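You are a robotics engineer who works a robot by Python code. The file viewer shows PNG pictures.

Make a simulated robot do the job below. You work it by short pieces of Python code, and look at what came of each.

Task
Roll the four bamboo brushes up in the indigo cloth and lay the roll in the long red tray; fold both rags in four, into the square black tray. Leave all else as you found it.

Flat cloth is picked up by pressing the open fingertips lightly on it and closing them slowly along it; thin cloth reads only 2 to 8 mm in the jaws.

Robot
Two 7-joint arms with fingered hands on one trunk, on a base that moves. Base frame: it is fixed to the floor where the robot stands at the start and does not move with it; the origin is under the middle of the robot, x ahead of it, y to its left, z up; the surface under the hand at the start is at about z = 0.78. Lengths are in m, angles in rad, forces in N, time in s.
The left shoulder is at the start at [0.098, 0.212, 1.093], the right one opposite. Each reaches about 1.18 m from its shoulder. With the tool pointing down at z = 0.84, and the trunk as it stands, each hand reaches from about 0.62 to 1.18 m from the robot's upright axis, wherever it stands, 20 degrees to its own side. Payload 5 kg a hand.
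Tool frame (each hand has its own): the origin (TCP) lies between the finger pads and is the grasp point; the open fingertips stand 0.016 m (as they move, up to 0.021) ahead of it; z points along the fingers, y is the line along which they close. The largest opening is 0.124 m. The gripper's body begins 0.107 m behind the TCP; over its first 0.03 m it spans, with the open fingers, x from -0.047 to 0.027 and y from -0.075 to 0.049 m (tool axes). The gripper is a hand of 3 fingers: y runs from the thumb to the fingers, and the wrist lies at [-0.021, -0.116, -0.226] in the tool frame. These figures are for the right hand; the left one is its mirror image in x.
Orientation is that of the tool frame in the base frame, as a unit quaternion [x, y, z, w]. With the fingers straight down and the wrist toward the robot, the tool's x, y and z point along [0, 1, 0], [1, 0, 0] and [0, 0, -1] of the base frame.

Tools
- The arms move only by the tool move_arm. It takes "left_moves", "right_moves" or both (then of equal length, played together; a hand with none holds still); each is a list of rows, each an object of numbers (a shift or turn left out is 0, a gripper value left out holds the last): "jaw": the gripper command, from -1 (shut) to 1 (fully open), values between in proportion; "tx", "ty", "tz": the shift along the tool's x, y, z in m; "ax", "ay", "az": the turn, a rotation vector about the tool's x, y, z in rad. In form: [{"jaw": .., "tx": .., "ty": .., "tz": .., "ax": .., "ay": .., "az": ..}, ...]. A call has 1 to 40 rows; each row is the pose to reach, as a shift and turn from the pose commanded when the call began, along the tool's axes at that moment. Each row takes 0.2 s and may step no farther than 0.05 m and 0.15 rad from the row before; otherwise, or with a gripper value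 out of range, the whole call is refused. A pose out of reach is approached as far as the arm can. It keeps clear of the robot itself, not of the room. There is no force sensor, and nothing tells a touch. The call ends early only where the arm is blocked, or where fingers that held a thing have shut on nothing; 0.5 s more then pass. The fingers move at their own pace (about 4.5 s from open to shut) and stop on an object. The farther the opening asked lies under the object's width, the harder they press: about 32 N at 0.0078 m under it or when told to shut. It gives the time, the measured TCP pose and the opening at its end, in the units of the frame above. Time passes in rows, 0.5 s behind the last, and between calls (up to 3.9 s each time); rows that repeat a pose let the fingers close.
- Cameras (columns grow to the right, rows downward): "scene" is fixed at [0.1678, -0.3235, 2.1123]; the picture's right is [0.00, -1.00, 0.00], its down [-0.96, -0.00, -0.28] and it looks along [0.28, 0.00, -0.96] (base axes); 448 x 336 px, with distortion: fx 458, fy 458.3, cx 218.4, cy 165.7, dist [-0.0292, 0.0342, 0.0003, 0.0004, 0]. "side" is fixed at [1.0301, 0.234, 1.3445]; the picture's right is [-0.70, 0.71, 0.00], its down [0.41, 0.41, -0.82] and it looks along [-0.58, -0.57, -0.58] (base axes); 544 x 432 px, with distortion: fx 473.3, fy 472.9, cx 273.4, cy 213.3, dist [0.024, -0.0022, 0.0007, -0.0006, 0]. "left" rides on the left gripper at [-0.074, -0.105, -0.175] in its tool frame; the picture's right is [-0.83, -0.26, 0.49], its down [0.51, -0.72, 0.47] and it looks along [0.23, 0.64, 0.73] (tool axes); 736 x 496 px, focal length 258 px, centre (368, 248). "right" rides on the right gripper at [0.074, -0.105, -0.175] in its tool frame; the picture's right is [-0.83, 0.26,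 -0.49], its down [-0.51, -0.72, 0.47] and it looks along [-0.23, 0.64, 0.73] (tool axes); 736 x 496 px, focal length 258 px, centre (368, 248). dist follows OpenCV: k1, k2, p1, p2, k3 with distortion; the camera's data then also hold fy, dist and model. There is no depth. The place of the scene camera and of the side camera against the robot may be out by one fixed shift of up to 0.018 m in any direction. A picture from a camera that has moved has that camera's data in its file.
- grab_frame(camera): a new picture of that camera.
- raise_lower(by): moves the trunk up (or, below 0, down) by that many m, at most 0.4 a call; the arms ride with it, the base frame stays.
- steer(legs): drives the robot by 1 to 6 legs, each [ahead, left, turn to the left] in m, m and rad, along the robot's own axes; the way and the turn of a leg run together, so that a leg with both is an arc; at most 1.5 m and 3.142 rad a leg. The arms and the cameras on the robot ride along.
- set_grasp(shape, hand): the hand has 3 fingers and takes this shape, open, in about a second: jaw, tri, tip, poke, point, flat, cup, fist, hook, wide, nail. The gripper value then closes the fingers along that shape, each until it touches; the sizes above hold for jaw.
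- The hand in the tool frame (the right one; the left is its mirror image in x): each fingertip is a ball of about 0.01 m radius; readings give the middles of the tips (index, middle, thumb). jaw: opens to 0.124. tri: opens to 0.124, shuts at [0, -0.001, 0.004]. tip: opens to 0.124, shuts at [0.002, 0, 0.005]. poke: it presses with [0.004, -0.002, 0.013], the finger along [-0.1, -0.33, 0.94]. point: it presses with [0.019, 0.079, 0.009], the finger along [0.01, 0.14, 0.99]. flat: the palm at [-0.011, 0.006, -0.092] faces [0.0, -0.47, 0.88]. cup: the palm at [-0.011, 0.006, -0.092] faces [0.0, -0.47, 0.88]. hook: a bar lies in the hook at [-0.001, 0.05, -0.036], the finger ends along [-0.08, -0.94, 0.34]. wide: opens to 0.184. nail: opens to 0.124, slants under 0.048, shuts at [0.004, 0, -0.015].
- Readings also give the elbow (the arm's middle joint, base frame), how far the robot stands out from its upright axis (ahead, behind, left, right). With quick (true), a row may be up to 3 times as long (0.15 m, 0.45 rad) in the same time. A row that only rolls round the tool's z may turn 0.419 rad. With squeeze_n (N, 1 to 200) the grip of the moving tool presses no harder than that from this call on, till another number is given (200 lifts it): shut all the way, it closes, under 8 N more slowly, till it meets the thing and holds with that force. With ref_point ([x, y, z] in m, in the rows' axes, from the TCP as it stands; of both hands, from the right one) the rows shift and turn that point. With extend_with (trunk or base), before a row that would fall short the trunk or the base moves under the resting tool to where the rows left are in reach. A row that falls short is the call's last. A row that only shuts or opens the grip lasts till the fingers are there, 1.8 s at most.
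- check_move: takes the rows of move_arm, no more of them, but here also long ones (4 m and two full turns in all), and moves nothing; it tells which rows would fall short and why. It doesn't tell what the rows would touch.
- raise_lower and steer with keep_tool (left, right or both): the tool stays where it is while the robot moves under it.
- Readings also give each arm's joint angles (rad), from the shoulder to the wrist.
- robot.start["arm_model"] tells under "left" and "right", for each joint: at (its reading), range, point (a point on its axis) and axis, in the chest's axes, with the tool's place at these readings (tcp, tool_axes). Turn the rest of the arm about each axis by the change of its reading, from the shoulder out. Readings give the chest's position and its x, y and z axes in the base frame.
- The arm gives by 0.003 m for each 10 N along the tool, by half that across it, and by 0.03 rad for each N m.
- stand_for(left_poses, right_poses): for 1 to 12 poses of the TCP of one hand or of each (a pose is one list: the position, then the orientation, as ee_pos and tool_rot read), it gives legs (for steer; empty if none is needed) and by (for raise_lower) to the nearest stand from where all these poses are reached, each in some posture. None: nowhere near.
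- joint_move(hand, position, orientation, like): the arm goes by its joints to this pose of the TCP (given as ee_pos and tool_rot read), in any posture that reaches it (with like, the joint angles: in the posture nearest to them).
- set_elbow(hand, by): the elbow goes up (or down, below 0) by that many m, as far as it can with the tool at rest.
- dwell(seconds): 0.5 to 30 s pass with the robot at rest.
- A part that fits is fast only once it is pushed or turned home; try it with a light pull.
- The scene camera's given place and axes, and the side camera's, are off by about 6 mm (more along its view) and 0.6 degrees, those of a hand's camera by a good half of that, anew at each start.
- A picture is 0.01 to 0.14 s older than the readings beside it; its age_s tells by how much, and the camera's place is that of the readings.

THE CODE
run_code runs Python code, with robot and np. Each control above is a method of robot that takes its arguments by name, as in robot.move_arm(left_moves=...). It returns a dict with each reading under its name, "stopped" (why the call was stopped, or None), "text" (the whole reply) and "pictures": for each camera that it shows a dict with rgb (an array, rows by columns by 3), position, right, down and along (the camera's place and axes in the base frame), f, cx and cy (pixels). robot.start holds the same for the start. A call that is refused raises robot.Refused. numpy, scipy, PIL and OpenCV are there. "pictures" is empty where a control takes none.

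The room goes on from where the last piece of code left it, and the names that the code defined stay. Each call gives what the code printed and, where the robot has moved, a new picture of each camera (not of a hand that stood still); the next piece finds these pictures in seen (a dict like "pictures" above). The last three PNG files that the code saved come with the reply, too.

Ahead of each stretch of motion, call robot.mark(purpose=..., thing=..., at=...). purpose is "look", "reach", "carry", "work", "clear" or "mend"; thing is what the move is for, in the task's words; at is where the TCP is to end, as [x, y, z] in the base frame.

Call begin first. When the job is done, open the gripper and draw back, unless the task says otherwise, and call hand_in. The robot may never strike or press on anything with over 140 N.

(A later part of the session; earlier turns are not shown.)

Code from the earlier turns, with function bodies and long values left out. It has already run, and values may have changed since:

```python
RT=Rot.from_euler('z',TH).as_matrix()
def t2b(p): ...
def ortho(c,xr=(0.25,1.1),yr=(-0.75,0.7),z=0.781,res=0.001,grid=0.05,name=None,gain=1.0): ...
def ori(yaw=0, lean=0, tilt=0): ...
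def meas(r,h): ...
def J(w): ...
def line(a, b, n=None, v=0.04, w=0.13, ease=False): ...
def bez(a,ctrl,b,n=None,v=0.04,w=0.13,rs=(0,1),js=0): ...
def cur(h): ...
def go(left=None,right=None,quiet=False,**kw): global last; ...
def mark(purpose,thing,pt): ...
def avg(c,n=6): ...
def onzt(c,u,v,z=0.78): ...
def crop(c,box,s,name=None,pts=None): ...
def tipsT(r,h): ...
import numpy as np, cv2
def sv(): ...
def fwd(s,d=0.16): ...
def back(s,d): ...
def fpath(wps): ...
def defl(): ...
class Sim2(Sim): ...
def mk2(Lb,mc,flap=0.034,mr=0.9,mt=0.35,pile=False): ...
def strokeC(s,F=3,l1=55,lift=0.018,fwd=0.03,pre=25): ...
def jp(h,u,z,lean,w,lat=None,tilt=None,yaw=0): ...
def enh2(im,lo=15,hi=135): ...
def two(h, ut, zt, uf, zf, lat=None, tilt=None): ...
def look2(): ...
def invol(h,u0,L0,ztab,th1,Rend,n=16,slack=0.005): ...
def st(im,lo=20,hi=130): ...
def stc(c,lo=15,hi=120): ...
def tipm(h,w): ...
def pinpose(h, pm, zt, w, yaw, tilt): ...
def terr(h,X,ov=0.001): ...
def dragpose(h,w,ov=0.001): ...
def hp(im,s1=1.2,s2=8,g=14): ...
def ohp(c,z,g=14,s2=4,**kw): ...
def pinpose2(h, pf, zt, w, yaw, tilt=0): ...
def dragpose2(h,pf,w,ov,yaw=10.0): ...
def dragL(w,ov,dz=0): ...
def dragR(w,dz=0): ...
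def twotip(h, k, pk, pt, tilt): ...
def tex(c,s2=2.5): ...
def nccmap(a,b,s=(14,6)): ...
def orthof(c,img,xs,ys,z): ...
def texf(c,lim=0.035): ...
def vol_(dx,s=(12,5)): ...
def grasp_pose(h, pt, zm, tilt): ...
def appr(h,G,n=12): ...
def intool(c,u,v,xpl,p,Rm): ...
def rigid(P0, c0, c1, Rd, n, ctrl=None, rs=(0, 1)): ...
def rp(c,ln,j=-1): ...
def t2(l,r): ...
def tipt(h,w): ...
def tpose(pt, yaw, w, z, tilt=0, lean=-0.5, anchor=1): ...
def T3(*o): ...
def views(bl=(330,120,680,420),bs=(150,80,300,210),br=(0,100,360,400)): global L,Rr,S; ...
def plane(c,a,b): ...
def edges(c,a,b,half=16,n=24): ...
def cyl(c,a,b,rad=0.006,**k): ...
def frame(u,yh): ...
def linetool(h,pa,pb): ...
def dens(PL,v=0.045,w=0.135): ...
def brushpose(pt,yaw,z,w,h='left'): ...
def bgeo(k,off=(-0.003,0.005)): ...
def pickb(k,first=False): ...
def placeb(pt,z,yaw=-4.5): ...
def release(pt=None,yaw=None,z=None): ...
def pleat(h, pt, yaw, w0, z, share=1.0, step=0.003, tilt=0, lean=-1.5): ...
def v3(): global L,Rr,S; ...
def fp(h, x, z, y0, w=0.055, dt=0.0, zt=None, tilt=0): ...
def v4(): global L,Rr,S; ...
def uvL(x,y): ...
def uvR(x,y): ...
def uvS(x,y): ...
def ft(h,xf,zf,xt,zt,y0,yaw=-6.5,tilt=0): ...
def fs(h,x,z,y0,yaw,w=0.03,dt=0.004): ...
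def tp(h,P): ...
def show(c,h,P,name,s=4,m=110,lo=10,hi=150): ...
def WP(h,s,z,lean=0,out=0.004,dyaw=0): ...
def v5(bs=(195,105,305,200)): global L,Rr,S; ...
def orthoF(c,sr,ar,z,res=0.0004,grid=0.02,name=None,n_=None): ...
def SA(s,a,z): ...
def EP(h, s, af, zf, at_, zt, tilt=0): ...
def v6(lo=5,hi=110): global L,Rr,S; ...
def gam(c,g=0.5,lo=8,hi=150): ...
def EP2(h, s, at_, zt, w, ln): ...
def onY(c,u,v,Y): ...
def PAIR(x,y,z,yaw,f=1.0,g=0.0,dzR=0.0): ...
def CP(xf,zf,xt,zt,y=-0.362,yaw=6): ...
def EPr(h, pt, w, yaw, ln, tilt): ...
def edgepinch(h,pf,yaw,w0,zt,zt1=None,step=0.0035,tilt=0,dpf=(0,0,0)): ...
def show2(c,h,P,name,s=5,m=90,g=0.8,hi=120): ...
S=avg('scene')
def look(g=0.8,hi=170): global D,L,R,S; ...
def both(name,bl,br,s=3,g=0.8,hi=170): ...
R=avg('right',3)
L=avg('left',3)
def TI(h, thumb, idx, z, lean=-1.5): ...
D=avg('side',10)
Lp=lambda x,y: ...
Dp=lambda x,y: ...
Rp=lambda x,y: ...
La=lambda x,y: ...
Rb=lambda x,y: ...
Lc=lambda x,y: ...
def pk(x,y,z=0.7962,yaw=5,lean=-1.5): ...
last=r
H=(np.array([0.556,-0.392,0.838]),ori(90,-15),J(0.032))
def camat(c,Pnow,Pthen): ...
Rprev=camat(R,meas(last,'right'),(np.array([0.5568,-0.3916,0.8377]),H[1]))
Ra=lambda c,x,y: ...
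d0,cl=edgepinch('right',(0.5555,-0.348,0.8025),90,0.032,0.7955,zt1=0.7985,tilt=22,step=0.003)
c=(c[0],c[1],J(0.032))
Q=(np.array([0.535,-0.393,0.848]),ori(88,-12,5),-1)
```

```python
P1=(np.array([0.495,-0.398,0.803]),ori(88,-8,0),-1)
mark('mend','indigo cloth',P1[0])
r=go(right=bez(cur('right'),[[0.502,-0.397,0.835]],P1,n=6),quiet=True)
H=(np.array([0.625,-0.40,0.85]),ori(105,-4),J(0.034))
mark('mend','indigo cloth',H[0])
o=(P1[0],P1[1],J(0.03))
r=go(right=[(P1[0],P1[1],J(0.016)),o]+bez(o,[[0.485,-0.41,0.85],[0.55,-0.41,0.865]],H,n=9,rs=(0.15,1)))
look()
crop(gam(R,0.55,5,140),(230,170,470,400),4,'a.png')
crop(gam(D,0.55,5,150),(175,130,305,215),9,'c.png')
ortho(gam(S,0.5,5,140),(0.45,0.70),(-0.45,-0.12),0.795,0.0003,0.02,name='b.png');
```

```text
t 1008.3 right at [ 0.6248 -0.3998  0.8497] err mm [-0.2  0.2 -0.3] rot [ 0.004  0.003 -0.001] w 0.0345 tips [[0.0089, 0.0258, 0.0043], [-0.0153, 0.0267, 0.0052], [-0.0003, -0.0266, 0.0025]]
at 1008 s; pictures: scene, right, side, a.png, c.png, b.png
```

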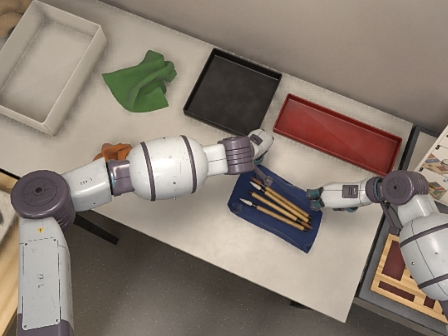

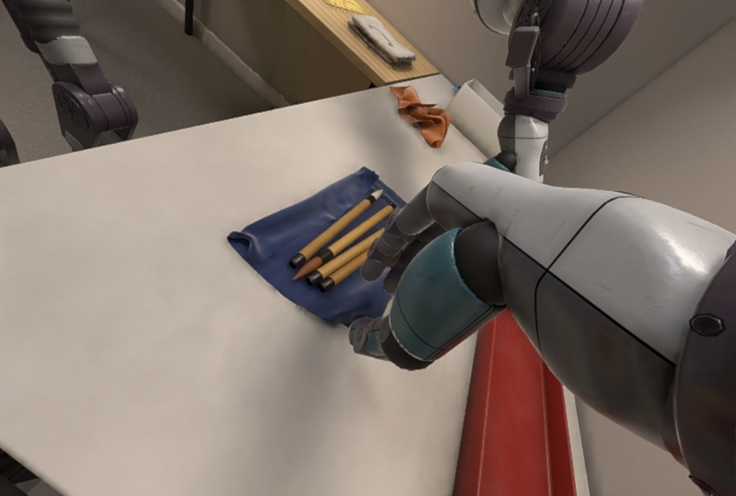

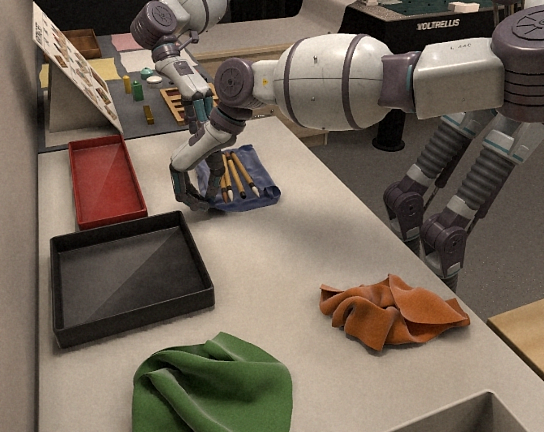

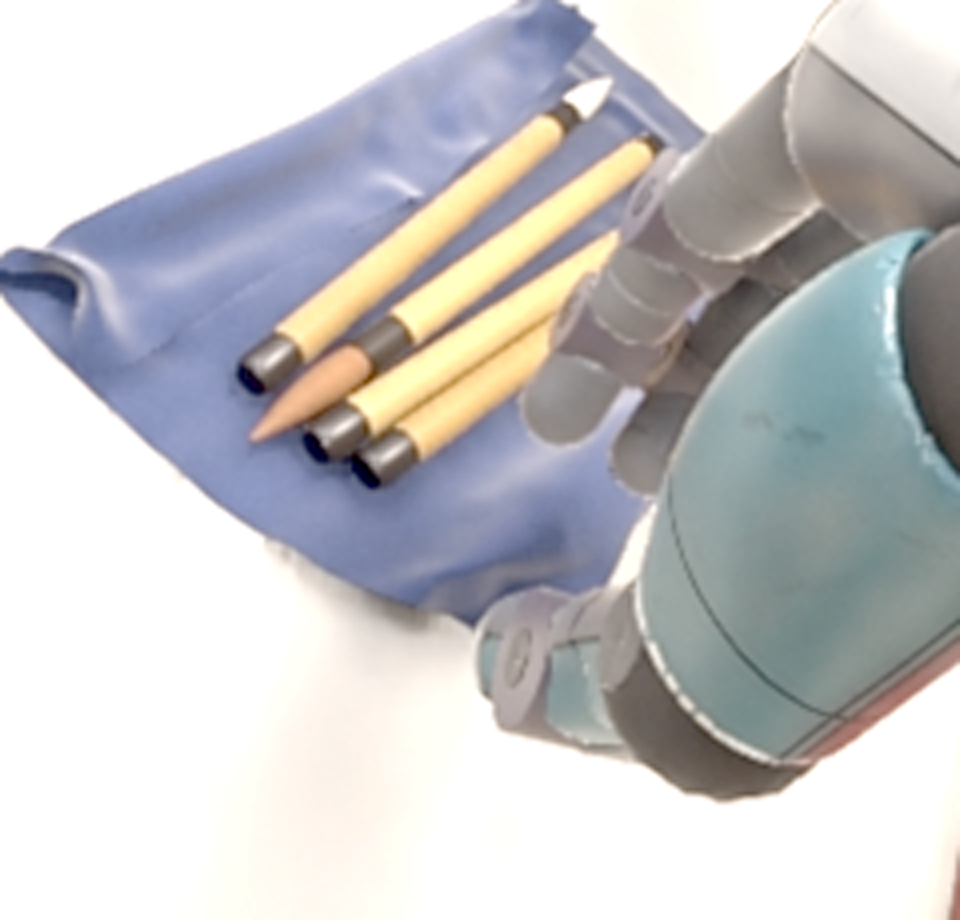

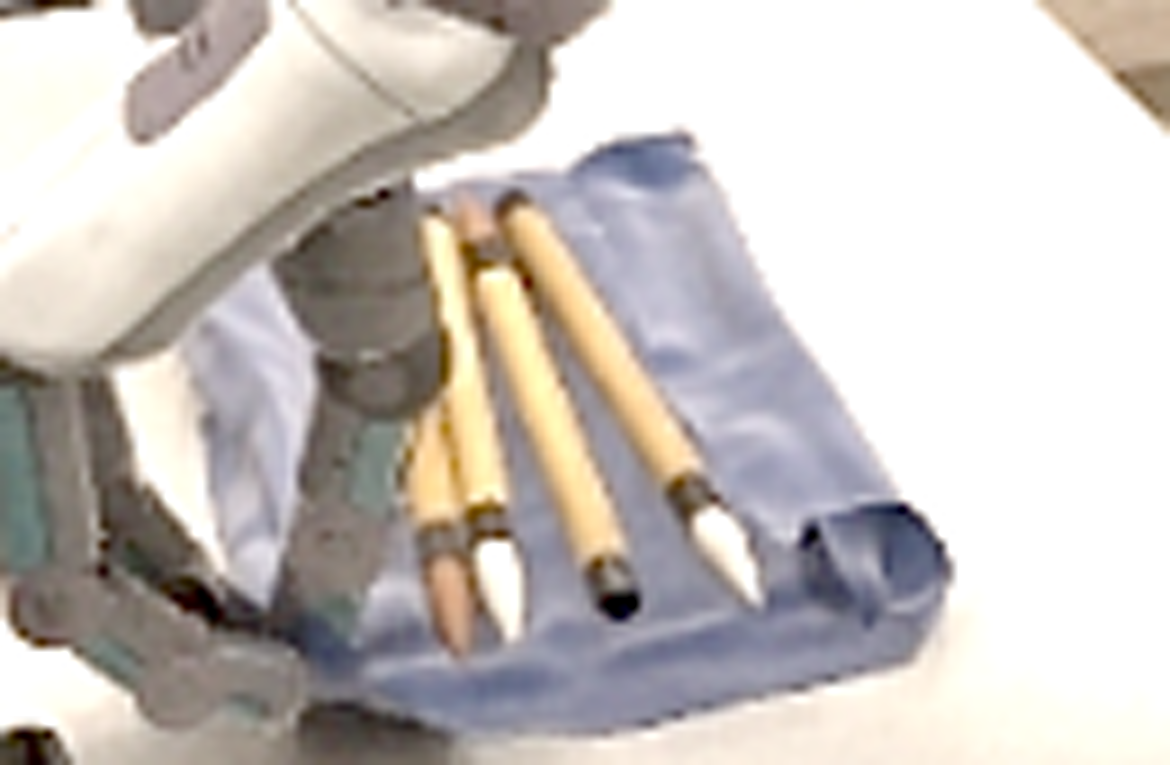

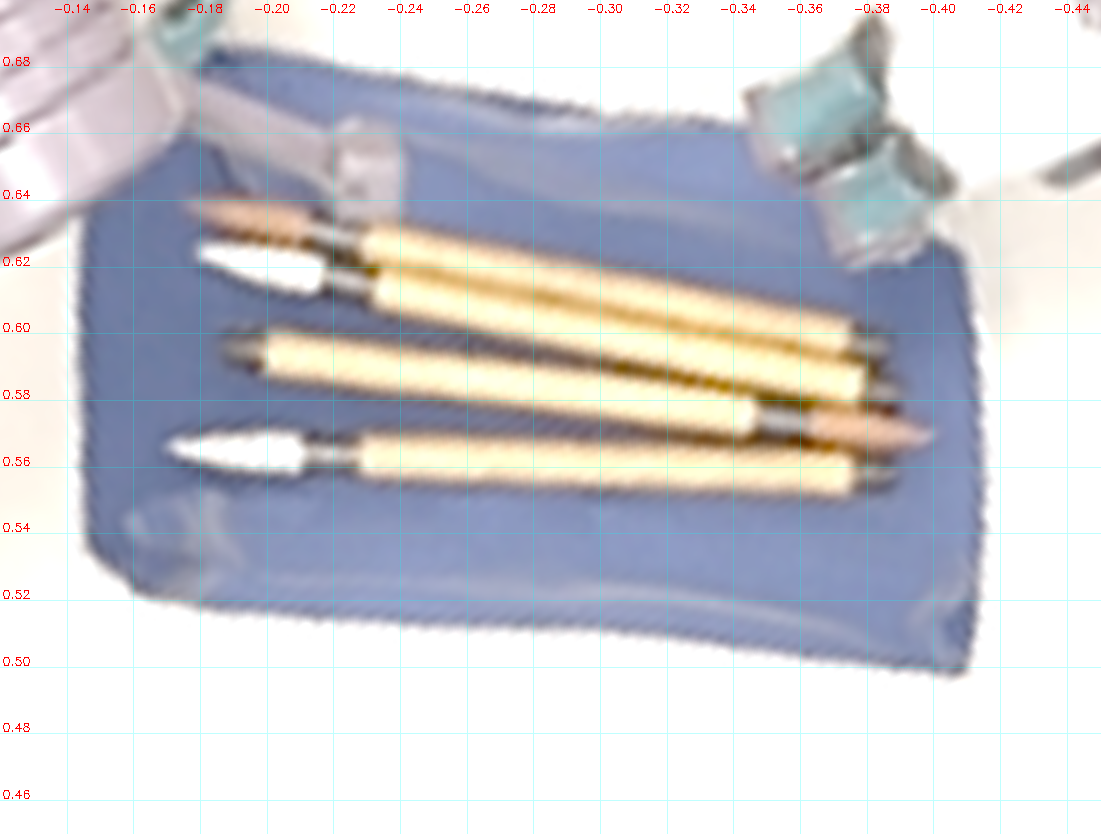

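```python
ortho(gam(L,0.55,5,140),(0.55,0.71),(-0.44,-0.12),0.787,0.00025,0.01,name='a.png')
crop(gam(L,0.5,3,120),(360,130,736,400),3.5,'b.png')
print(tipsT(last,'left'))
```

```text
[[ 0.6875 -0.1687  0.8088]
 [ 0.6867 -0.1463  0.8117]
 [ 0.6733 -0.1599  0.8147]]
at 1008 s; pictures: a.png, b.png
```

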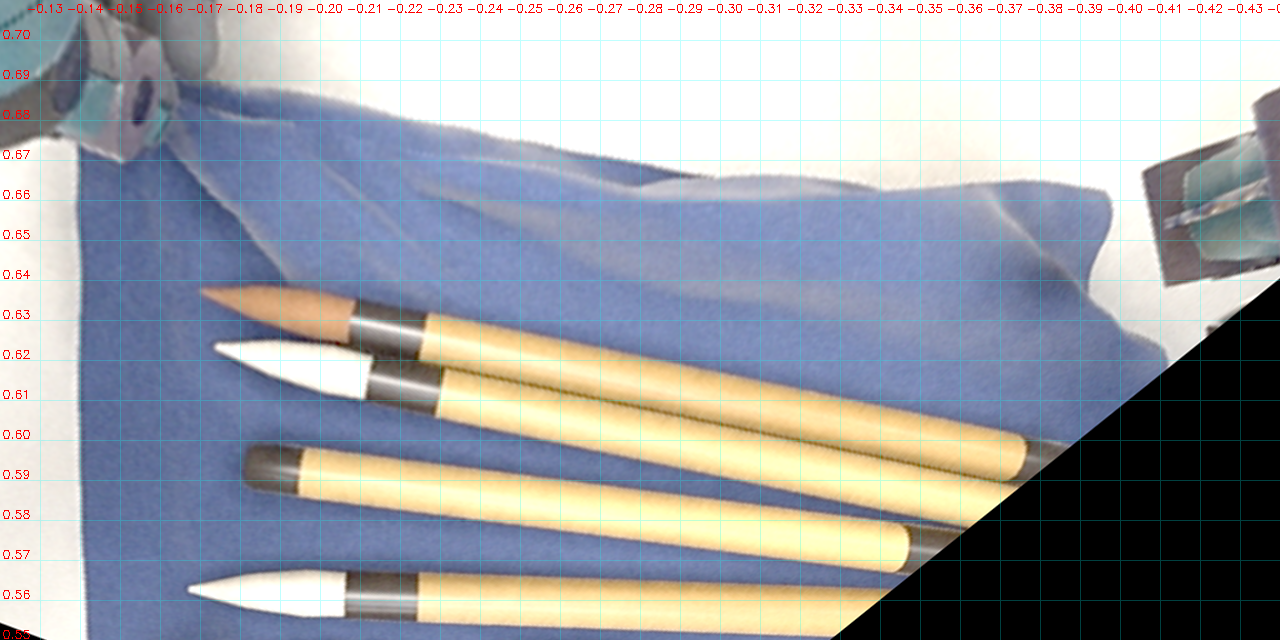

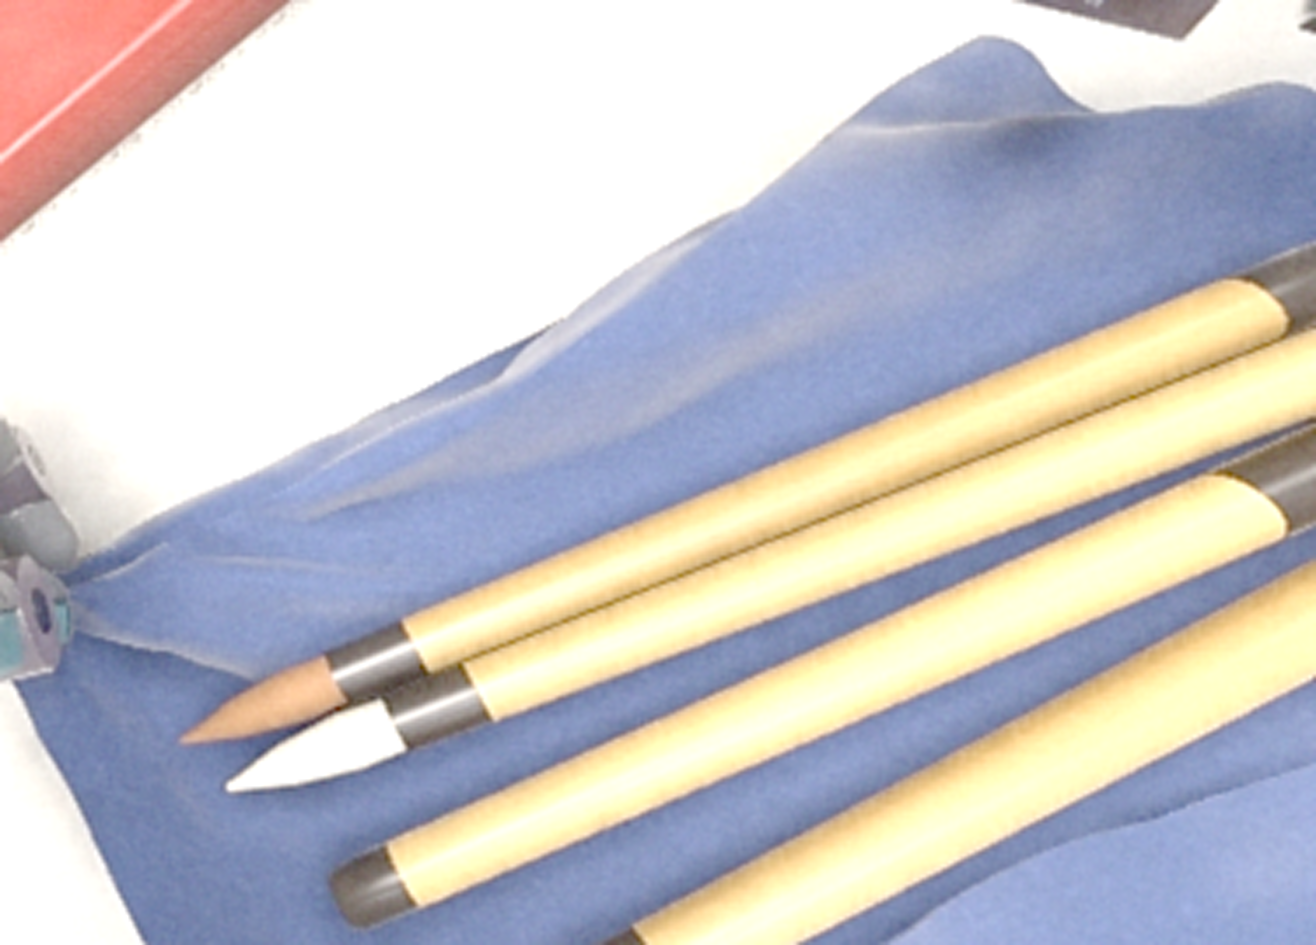

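```python
d0,cl=edgepinch('right',(0.642,-0.3685,0.7888),122,0.027,0.7892,zt1=0.7895,step=0.003)
print(tp('right',d0),tp('right',cl[-1]))
mark('reach','indigo cloth',cl[-1][0])
r=go(right=bez(cur('right'),[d0[0]+[0,0,0.03]],d0,n=7)+cl+[cl[-1]],squeeze_n=25)
Q=(np.array([0.648,-0.388,0.822]),ori(112,-6,0),-1)
mark('work','indigo cloth',Q[0])
r=go(right=bez(cur('right'),[[0.65,-0.38,0.812]],Q,n=5))
look()
crop(gam(R,0.55,5,140),(230,170,470,400),4,'a.png')
crop(gam(L,0.5,3,120),(360,110,736,400),3,'b.png')
ortho(gam(S,0.5,5,140),(0.45,0.72),(-0.45,-0.12),0.795,0.0003,0.02,name='c.png');
```

```text
[[ 0.6314 -0.3754  0.7888]
 [ 0.6526 -0.3616  0.7888]
 [ 0.6642 -0.4109  0.7892]] [[ 0.6314 -0.3754  0.7888]
 [ 0.6526 -0.3616  0.7888]
 [ 0.6499 -0.388   0.7895]]
t 1012.2 right at [ 0.6448 -0.3783  0.7951] err mm [0.6 0.4 1.4] rot [-0.001  0.001 -0.001] w 0.0032 tips [[0.009, 0.0083, 0.0036], [-0.0148, 0.0054, 0.001], [-0.0002, -0.004, -0.0002]]
STOPPED stopped in row 5 (right hand): the held thing left the tool; the commanded pose is now the measured one
t: 1013.9
left_ee_pos: [0.5567, -0.4186, 0.8155]
left_tool_rot: [0.871, 0.487, -0.035, -0.061]
left_width: 0.0034
left_shape: jaw
left_fingertips: [[-0.0071, 0.0116, 0.0052], [0.015, 0.0074, 0.0029], [-0.0003, -0.0043, 0.0015]]
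left_joint angles: [1.56, 0.726, -1.506, 1.611, 0.867, -1.04, 0.908]
left_elbow: [0.355, 0.0531, 1.1469]
right_ee_pos: [0.438, -0.6154, 0.8215]
right_tool_rot: [0.014, 0.998, 0.053, 0.001]
right_width: 0.0
right_shape: jaw
right_fingertips: [[0.0072, 0.0072, 0.0049], [-0.0152, 0.0039, 0.0041], [-0.0008, -0.0057, 0.0028]]
right_joint angles: [1.539, 0.525, -1.396, 1.15, 2.025, -1.278, -1.524]
right_elbow: [0.0259, -0.8112, 1.1241]
right joints allow a turn about the tool's z of: [4.014, -1.745]
trunk travel left (down, up): [-0.482, 0.082]
robot x, y, heading: [-0.2196, -0.2442, -0.413]
stands out: [0.89, 0.26, 0.58, 0.51]
chest position: [-0.1862, -0.259, 1.2999]
chest axes: [[0.8489, -0.3717, -0.3757], [0.4011, 0.916, -0.0001], [0.3442, -0.1507, 0.9267]]
stopped in row 5 (right hand): the held thing left the tool; the commanded pose is now the measured one
t 1013.9 right at [ 0.6482 -0.3879  0.8215] err mm [0. 0. 0.] rot [0. 0. 0.] w 0.0 tips [[0.0072, 0.0072, 0.0049], [-0.0152, 0.0039, 0.0041], [-0.0008, -0.0057, 0.0028]]
at 1014 s; pictures: scene, right, side, a.png, b.png, c.png
```

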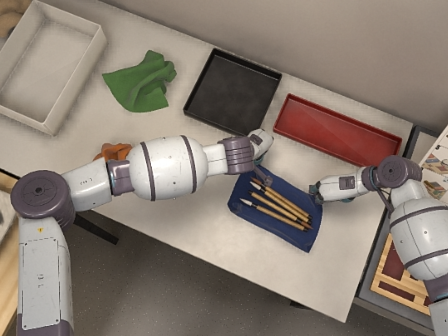

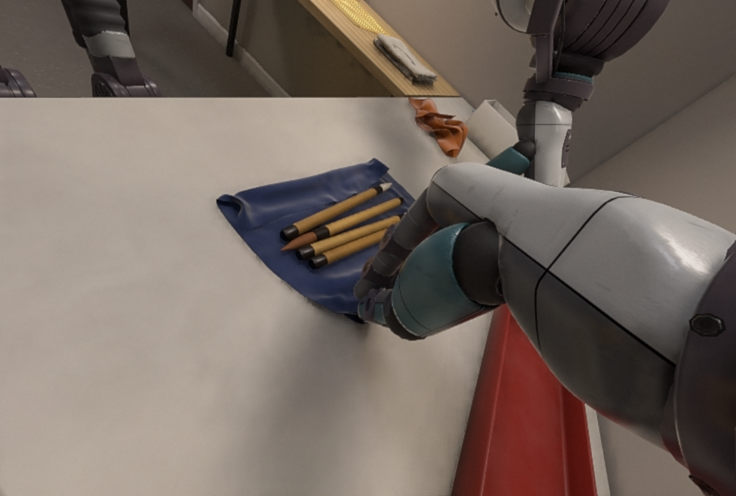

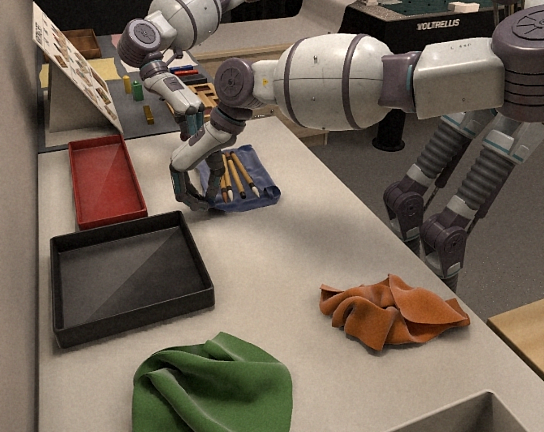

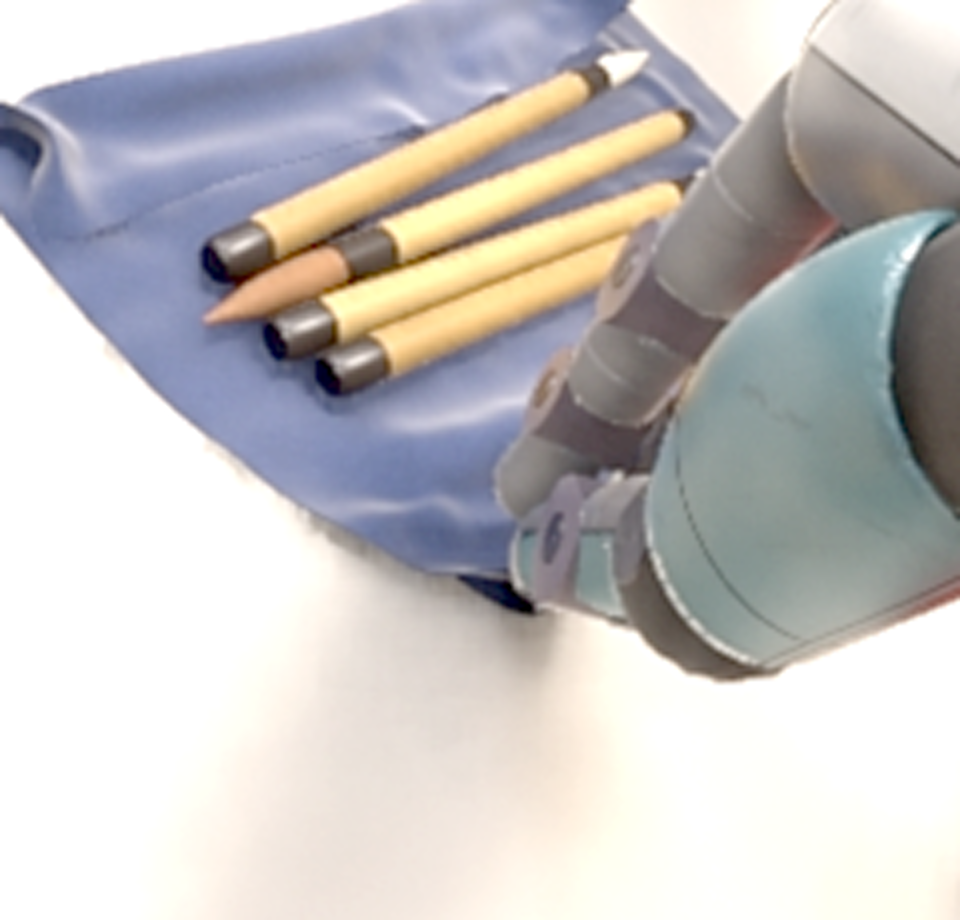

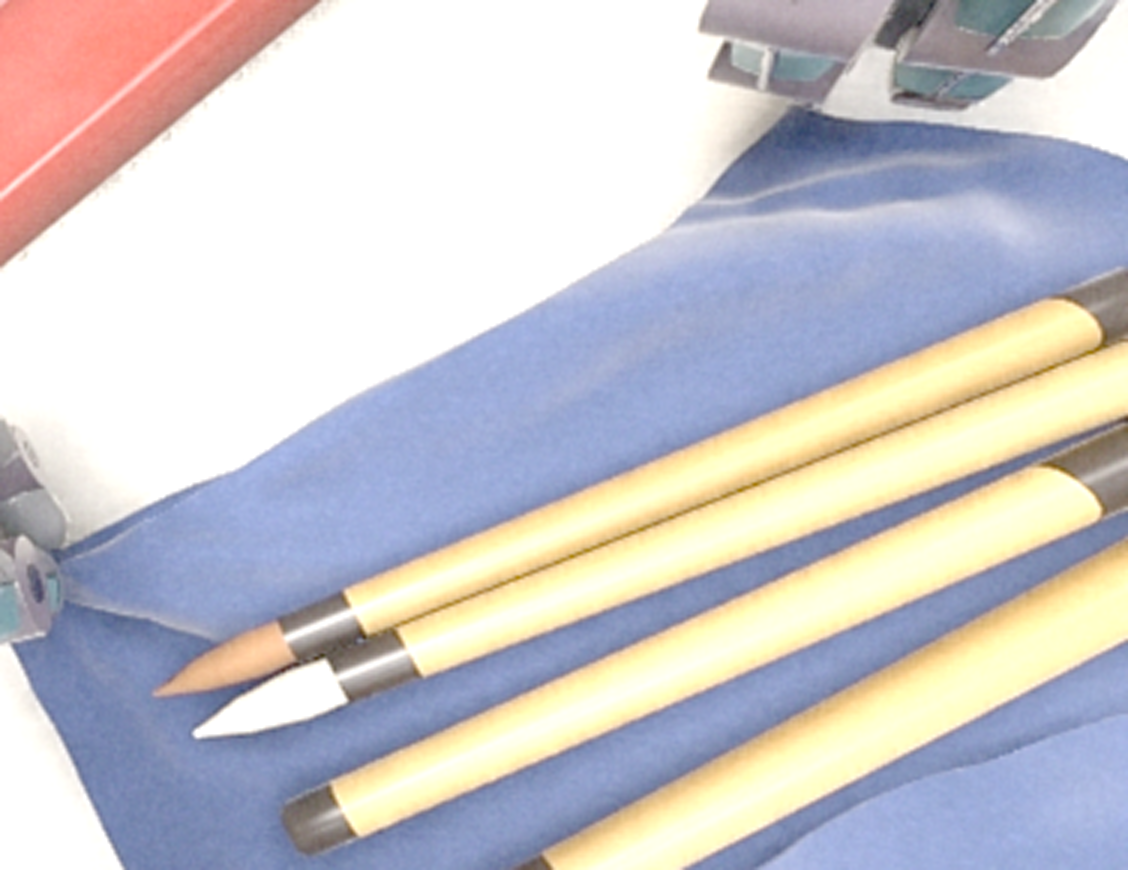

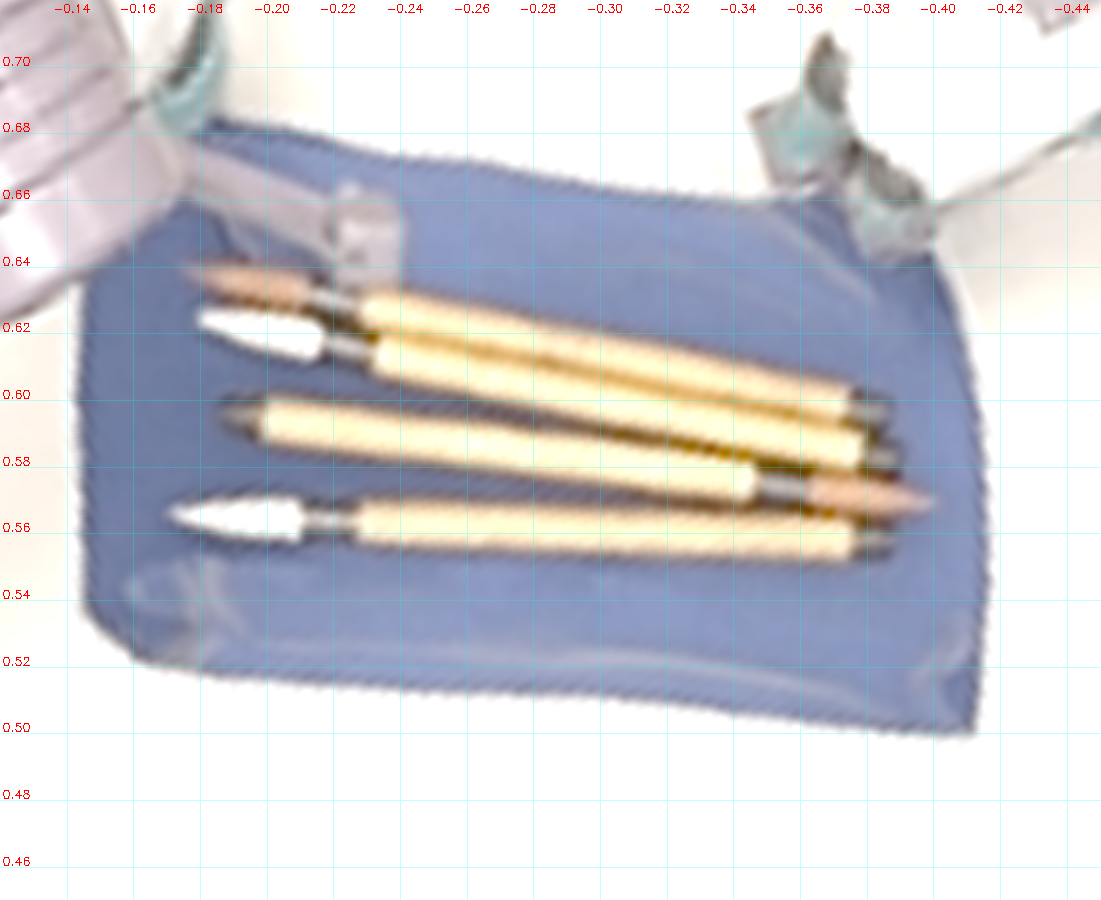

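```python
d0,cl=pleat('right',(0.6445,-0.360),102,0.034,0.7932,share=0.6)
print(tp('right',d0),tp('right',cl[-1]))
mark('mend','indigo cloth',cl[-1][0])
c=cur('right');c=(c[0],c[1],J(0.034))
r=go(right=bez(c,[d0[0]+[0,0,0.028]],d0,n=8)+[d0]+cl+[cl[-1]],squeeze_n=25)
Q=(np.array([0.648,-0.378,0.822]),ori(100,-6,0),-1)
mark('work','indigo cloth',Q[0])
r=go(right=bez(cur('right'),[[0.648,-0.37,0.812]],Q,n=5))
look()
crop(gam(R,0.55,5,140),(230,170,470,400),4,'a.png')
crop(gam(L,0.5,3,120),(360,110,736,400),3,'b.png')
ortho(gam(S,0.5,5,140),(0.45,0.72),(-0.45,-0.12),0.795,0.0003,0.02,name='c.png');
```

```text
[[ 0.6302 -0.3358  0.7889]
 [ 0.6548 -0.3301  0.7889]
 [ 0.6503 -0.3873  0.7886]] [[ 0.6344 -0.3558  0.7885]
 [ 0.659  -0.35    0.7885]
 [ 0.6475 -0.374   0.7889]]
t 1020.3 right at [ 0.6453 -0.3636  0.7948] err mm [ 0.1 -0.3  1.6] rot [-0.001  0.003 -0.001] w 0.0055 tips [[0.0082, 0.0123, 0.0044], [-0.0145, 0.0059, 0.0017], [-0.0002, -0.0046, 0.0011]]
t 1021.9 right at [ 0.6486 -0.3775  0.8222] err mm [0.6 0.5 0.2] rot [ 0.002  0.001 -0.001] w 0.0027 tips [[0.0093, 0.0116, 0.0059], [-0.0147, 0.0027, 0.0009], [-0.0003, -0.0033, 0.0006]]
at 1022 s; pictures: scene, right, side, a.png, b.png, c.png
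```

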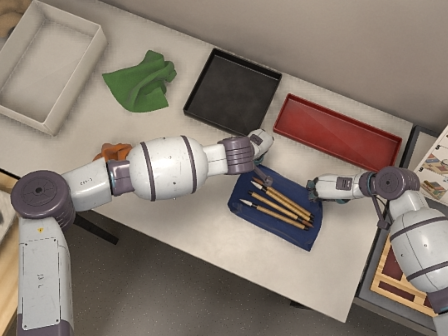

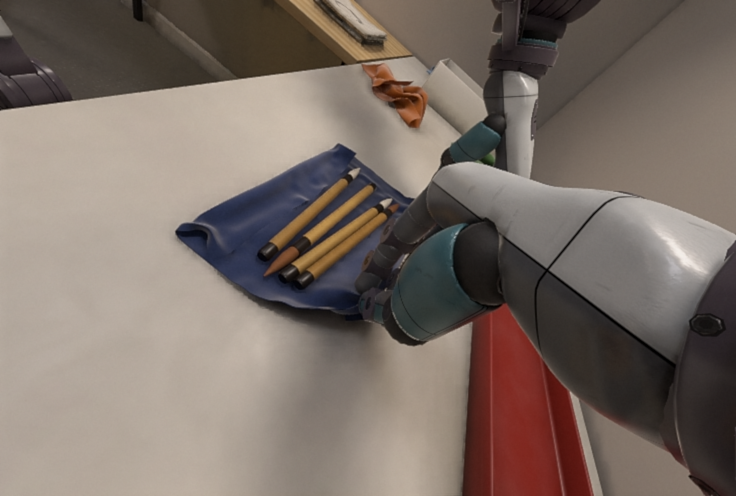

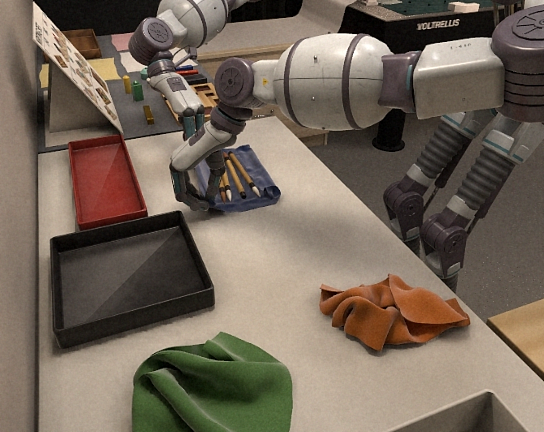

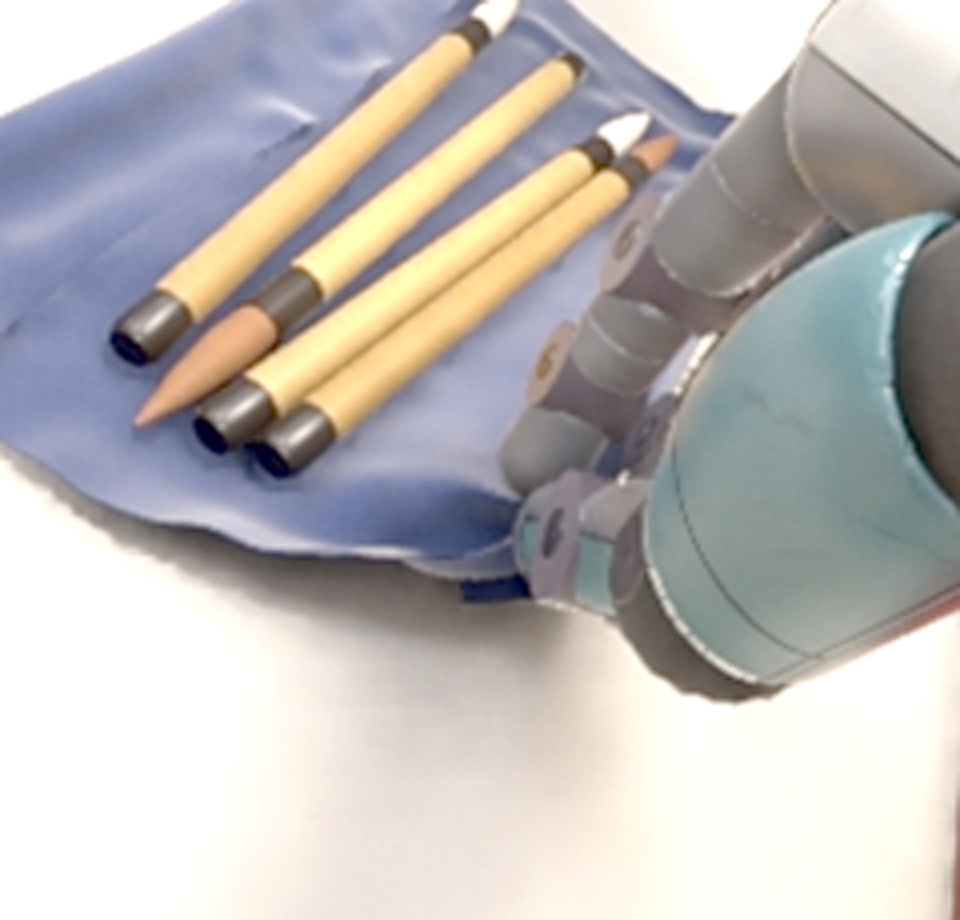

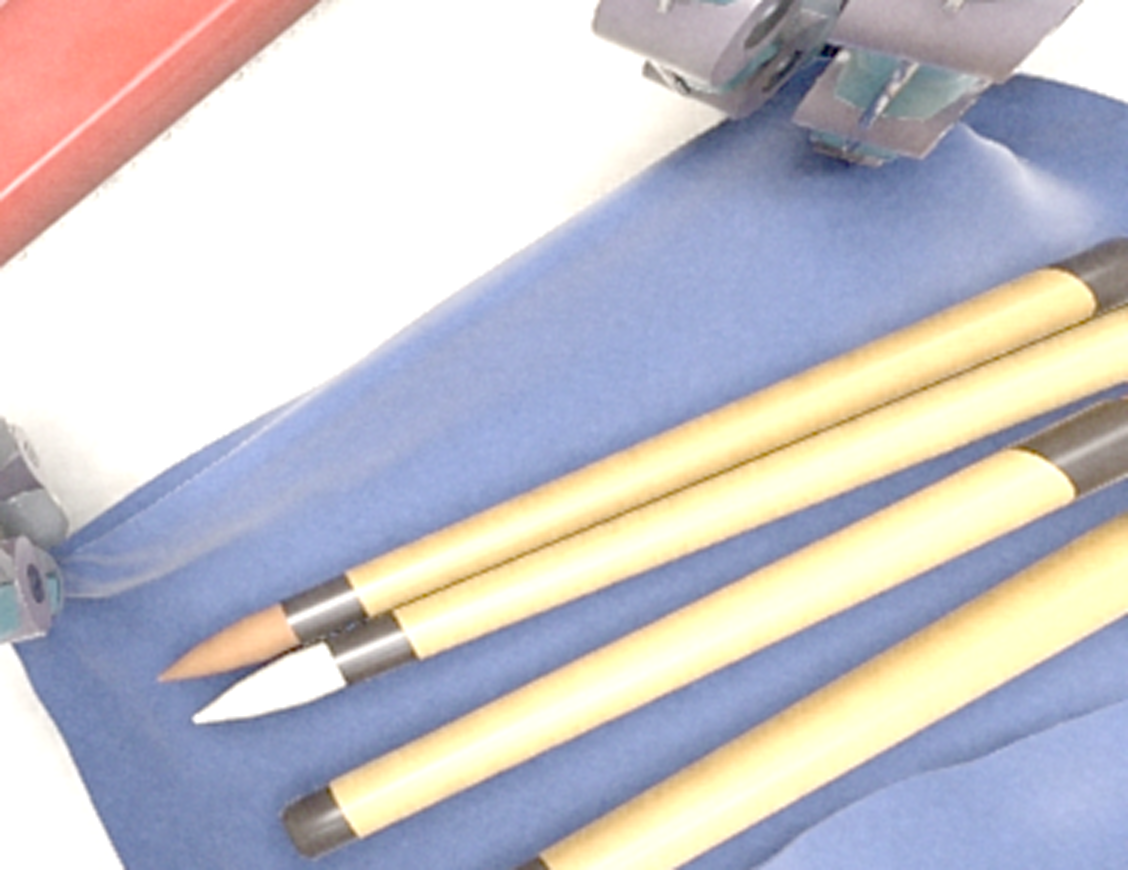

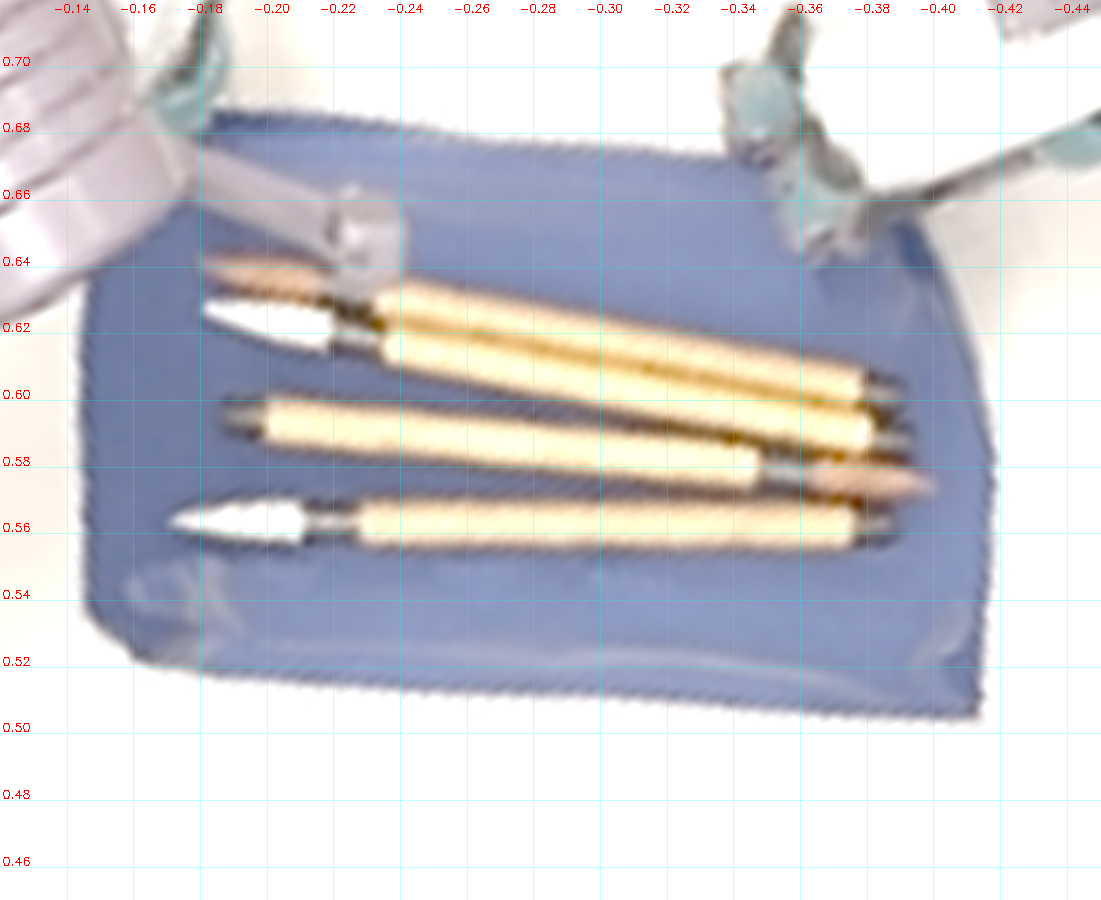

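```python
F1={'left':(np.array([0.622,-0.160,0.868]),ori(-10,-6),-1),'right':(np.array([0.600,-0.381,0.866]),ori(96,-6,12),-1)}
mark('work','indigo cloth',F1['left'][0])
PL={h:bez(cur(h),[[cur(h)[0][0]-0.008,F1[h][0][1],0.858]],F1[h],n=9) for h in F1}
r=go(**PL)
look()
crop(gam(R,0.55,5,140),(230,170,470,400),4,'a.png')
crop(gam(L,0.5,3,120),(330,130,660,420),3.5,'b.png')
crop(gam(D,0.55,5,150),(175,130,305,215),9,'c.png');
```

```text
t 1024.3 left at [ 0.6218 -0.1602  0.8682] err mm [-0.2 -0.2  0.2] rot [ 0.002  0.004 -0.003] w 0.0034 tips [[-0.0071, 0.0116, 0.0052], [0.015, 0.0074, 0.0029], [-0.0003, -0.0043, 0.0015]]
t 1024.3 right at [ 0.6001 -0.3809  0.8652] err mm [ 0.1  0.1 -0.8] rot [-0.005  0.005  0.004] w 0.0026 tips [[0.0093, 0.0116, 0.0059], [-0.0147, 0.0027, 0.0009], [0.0004, -0.003, -0.0001]]
at 1025 s; pictures: scene, right, left, side, a.png, b.png, c.png
```

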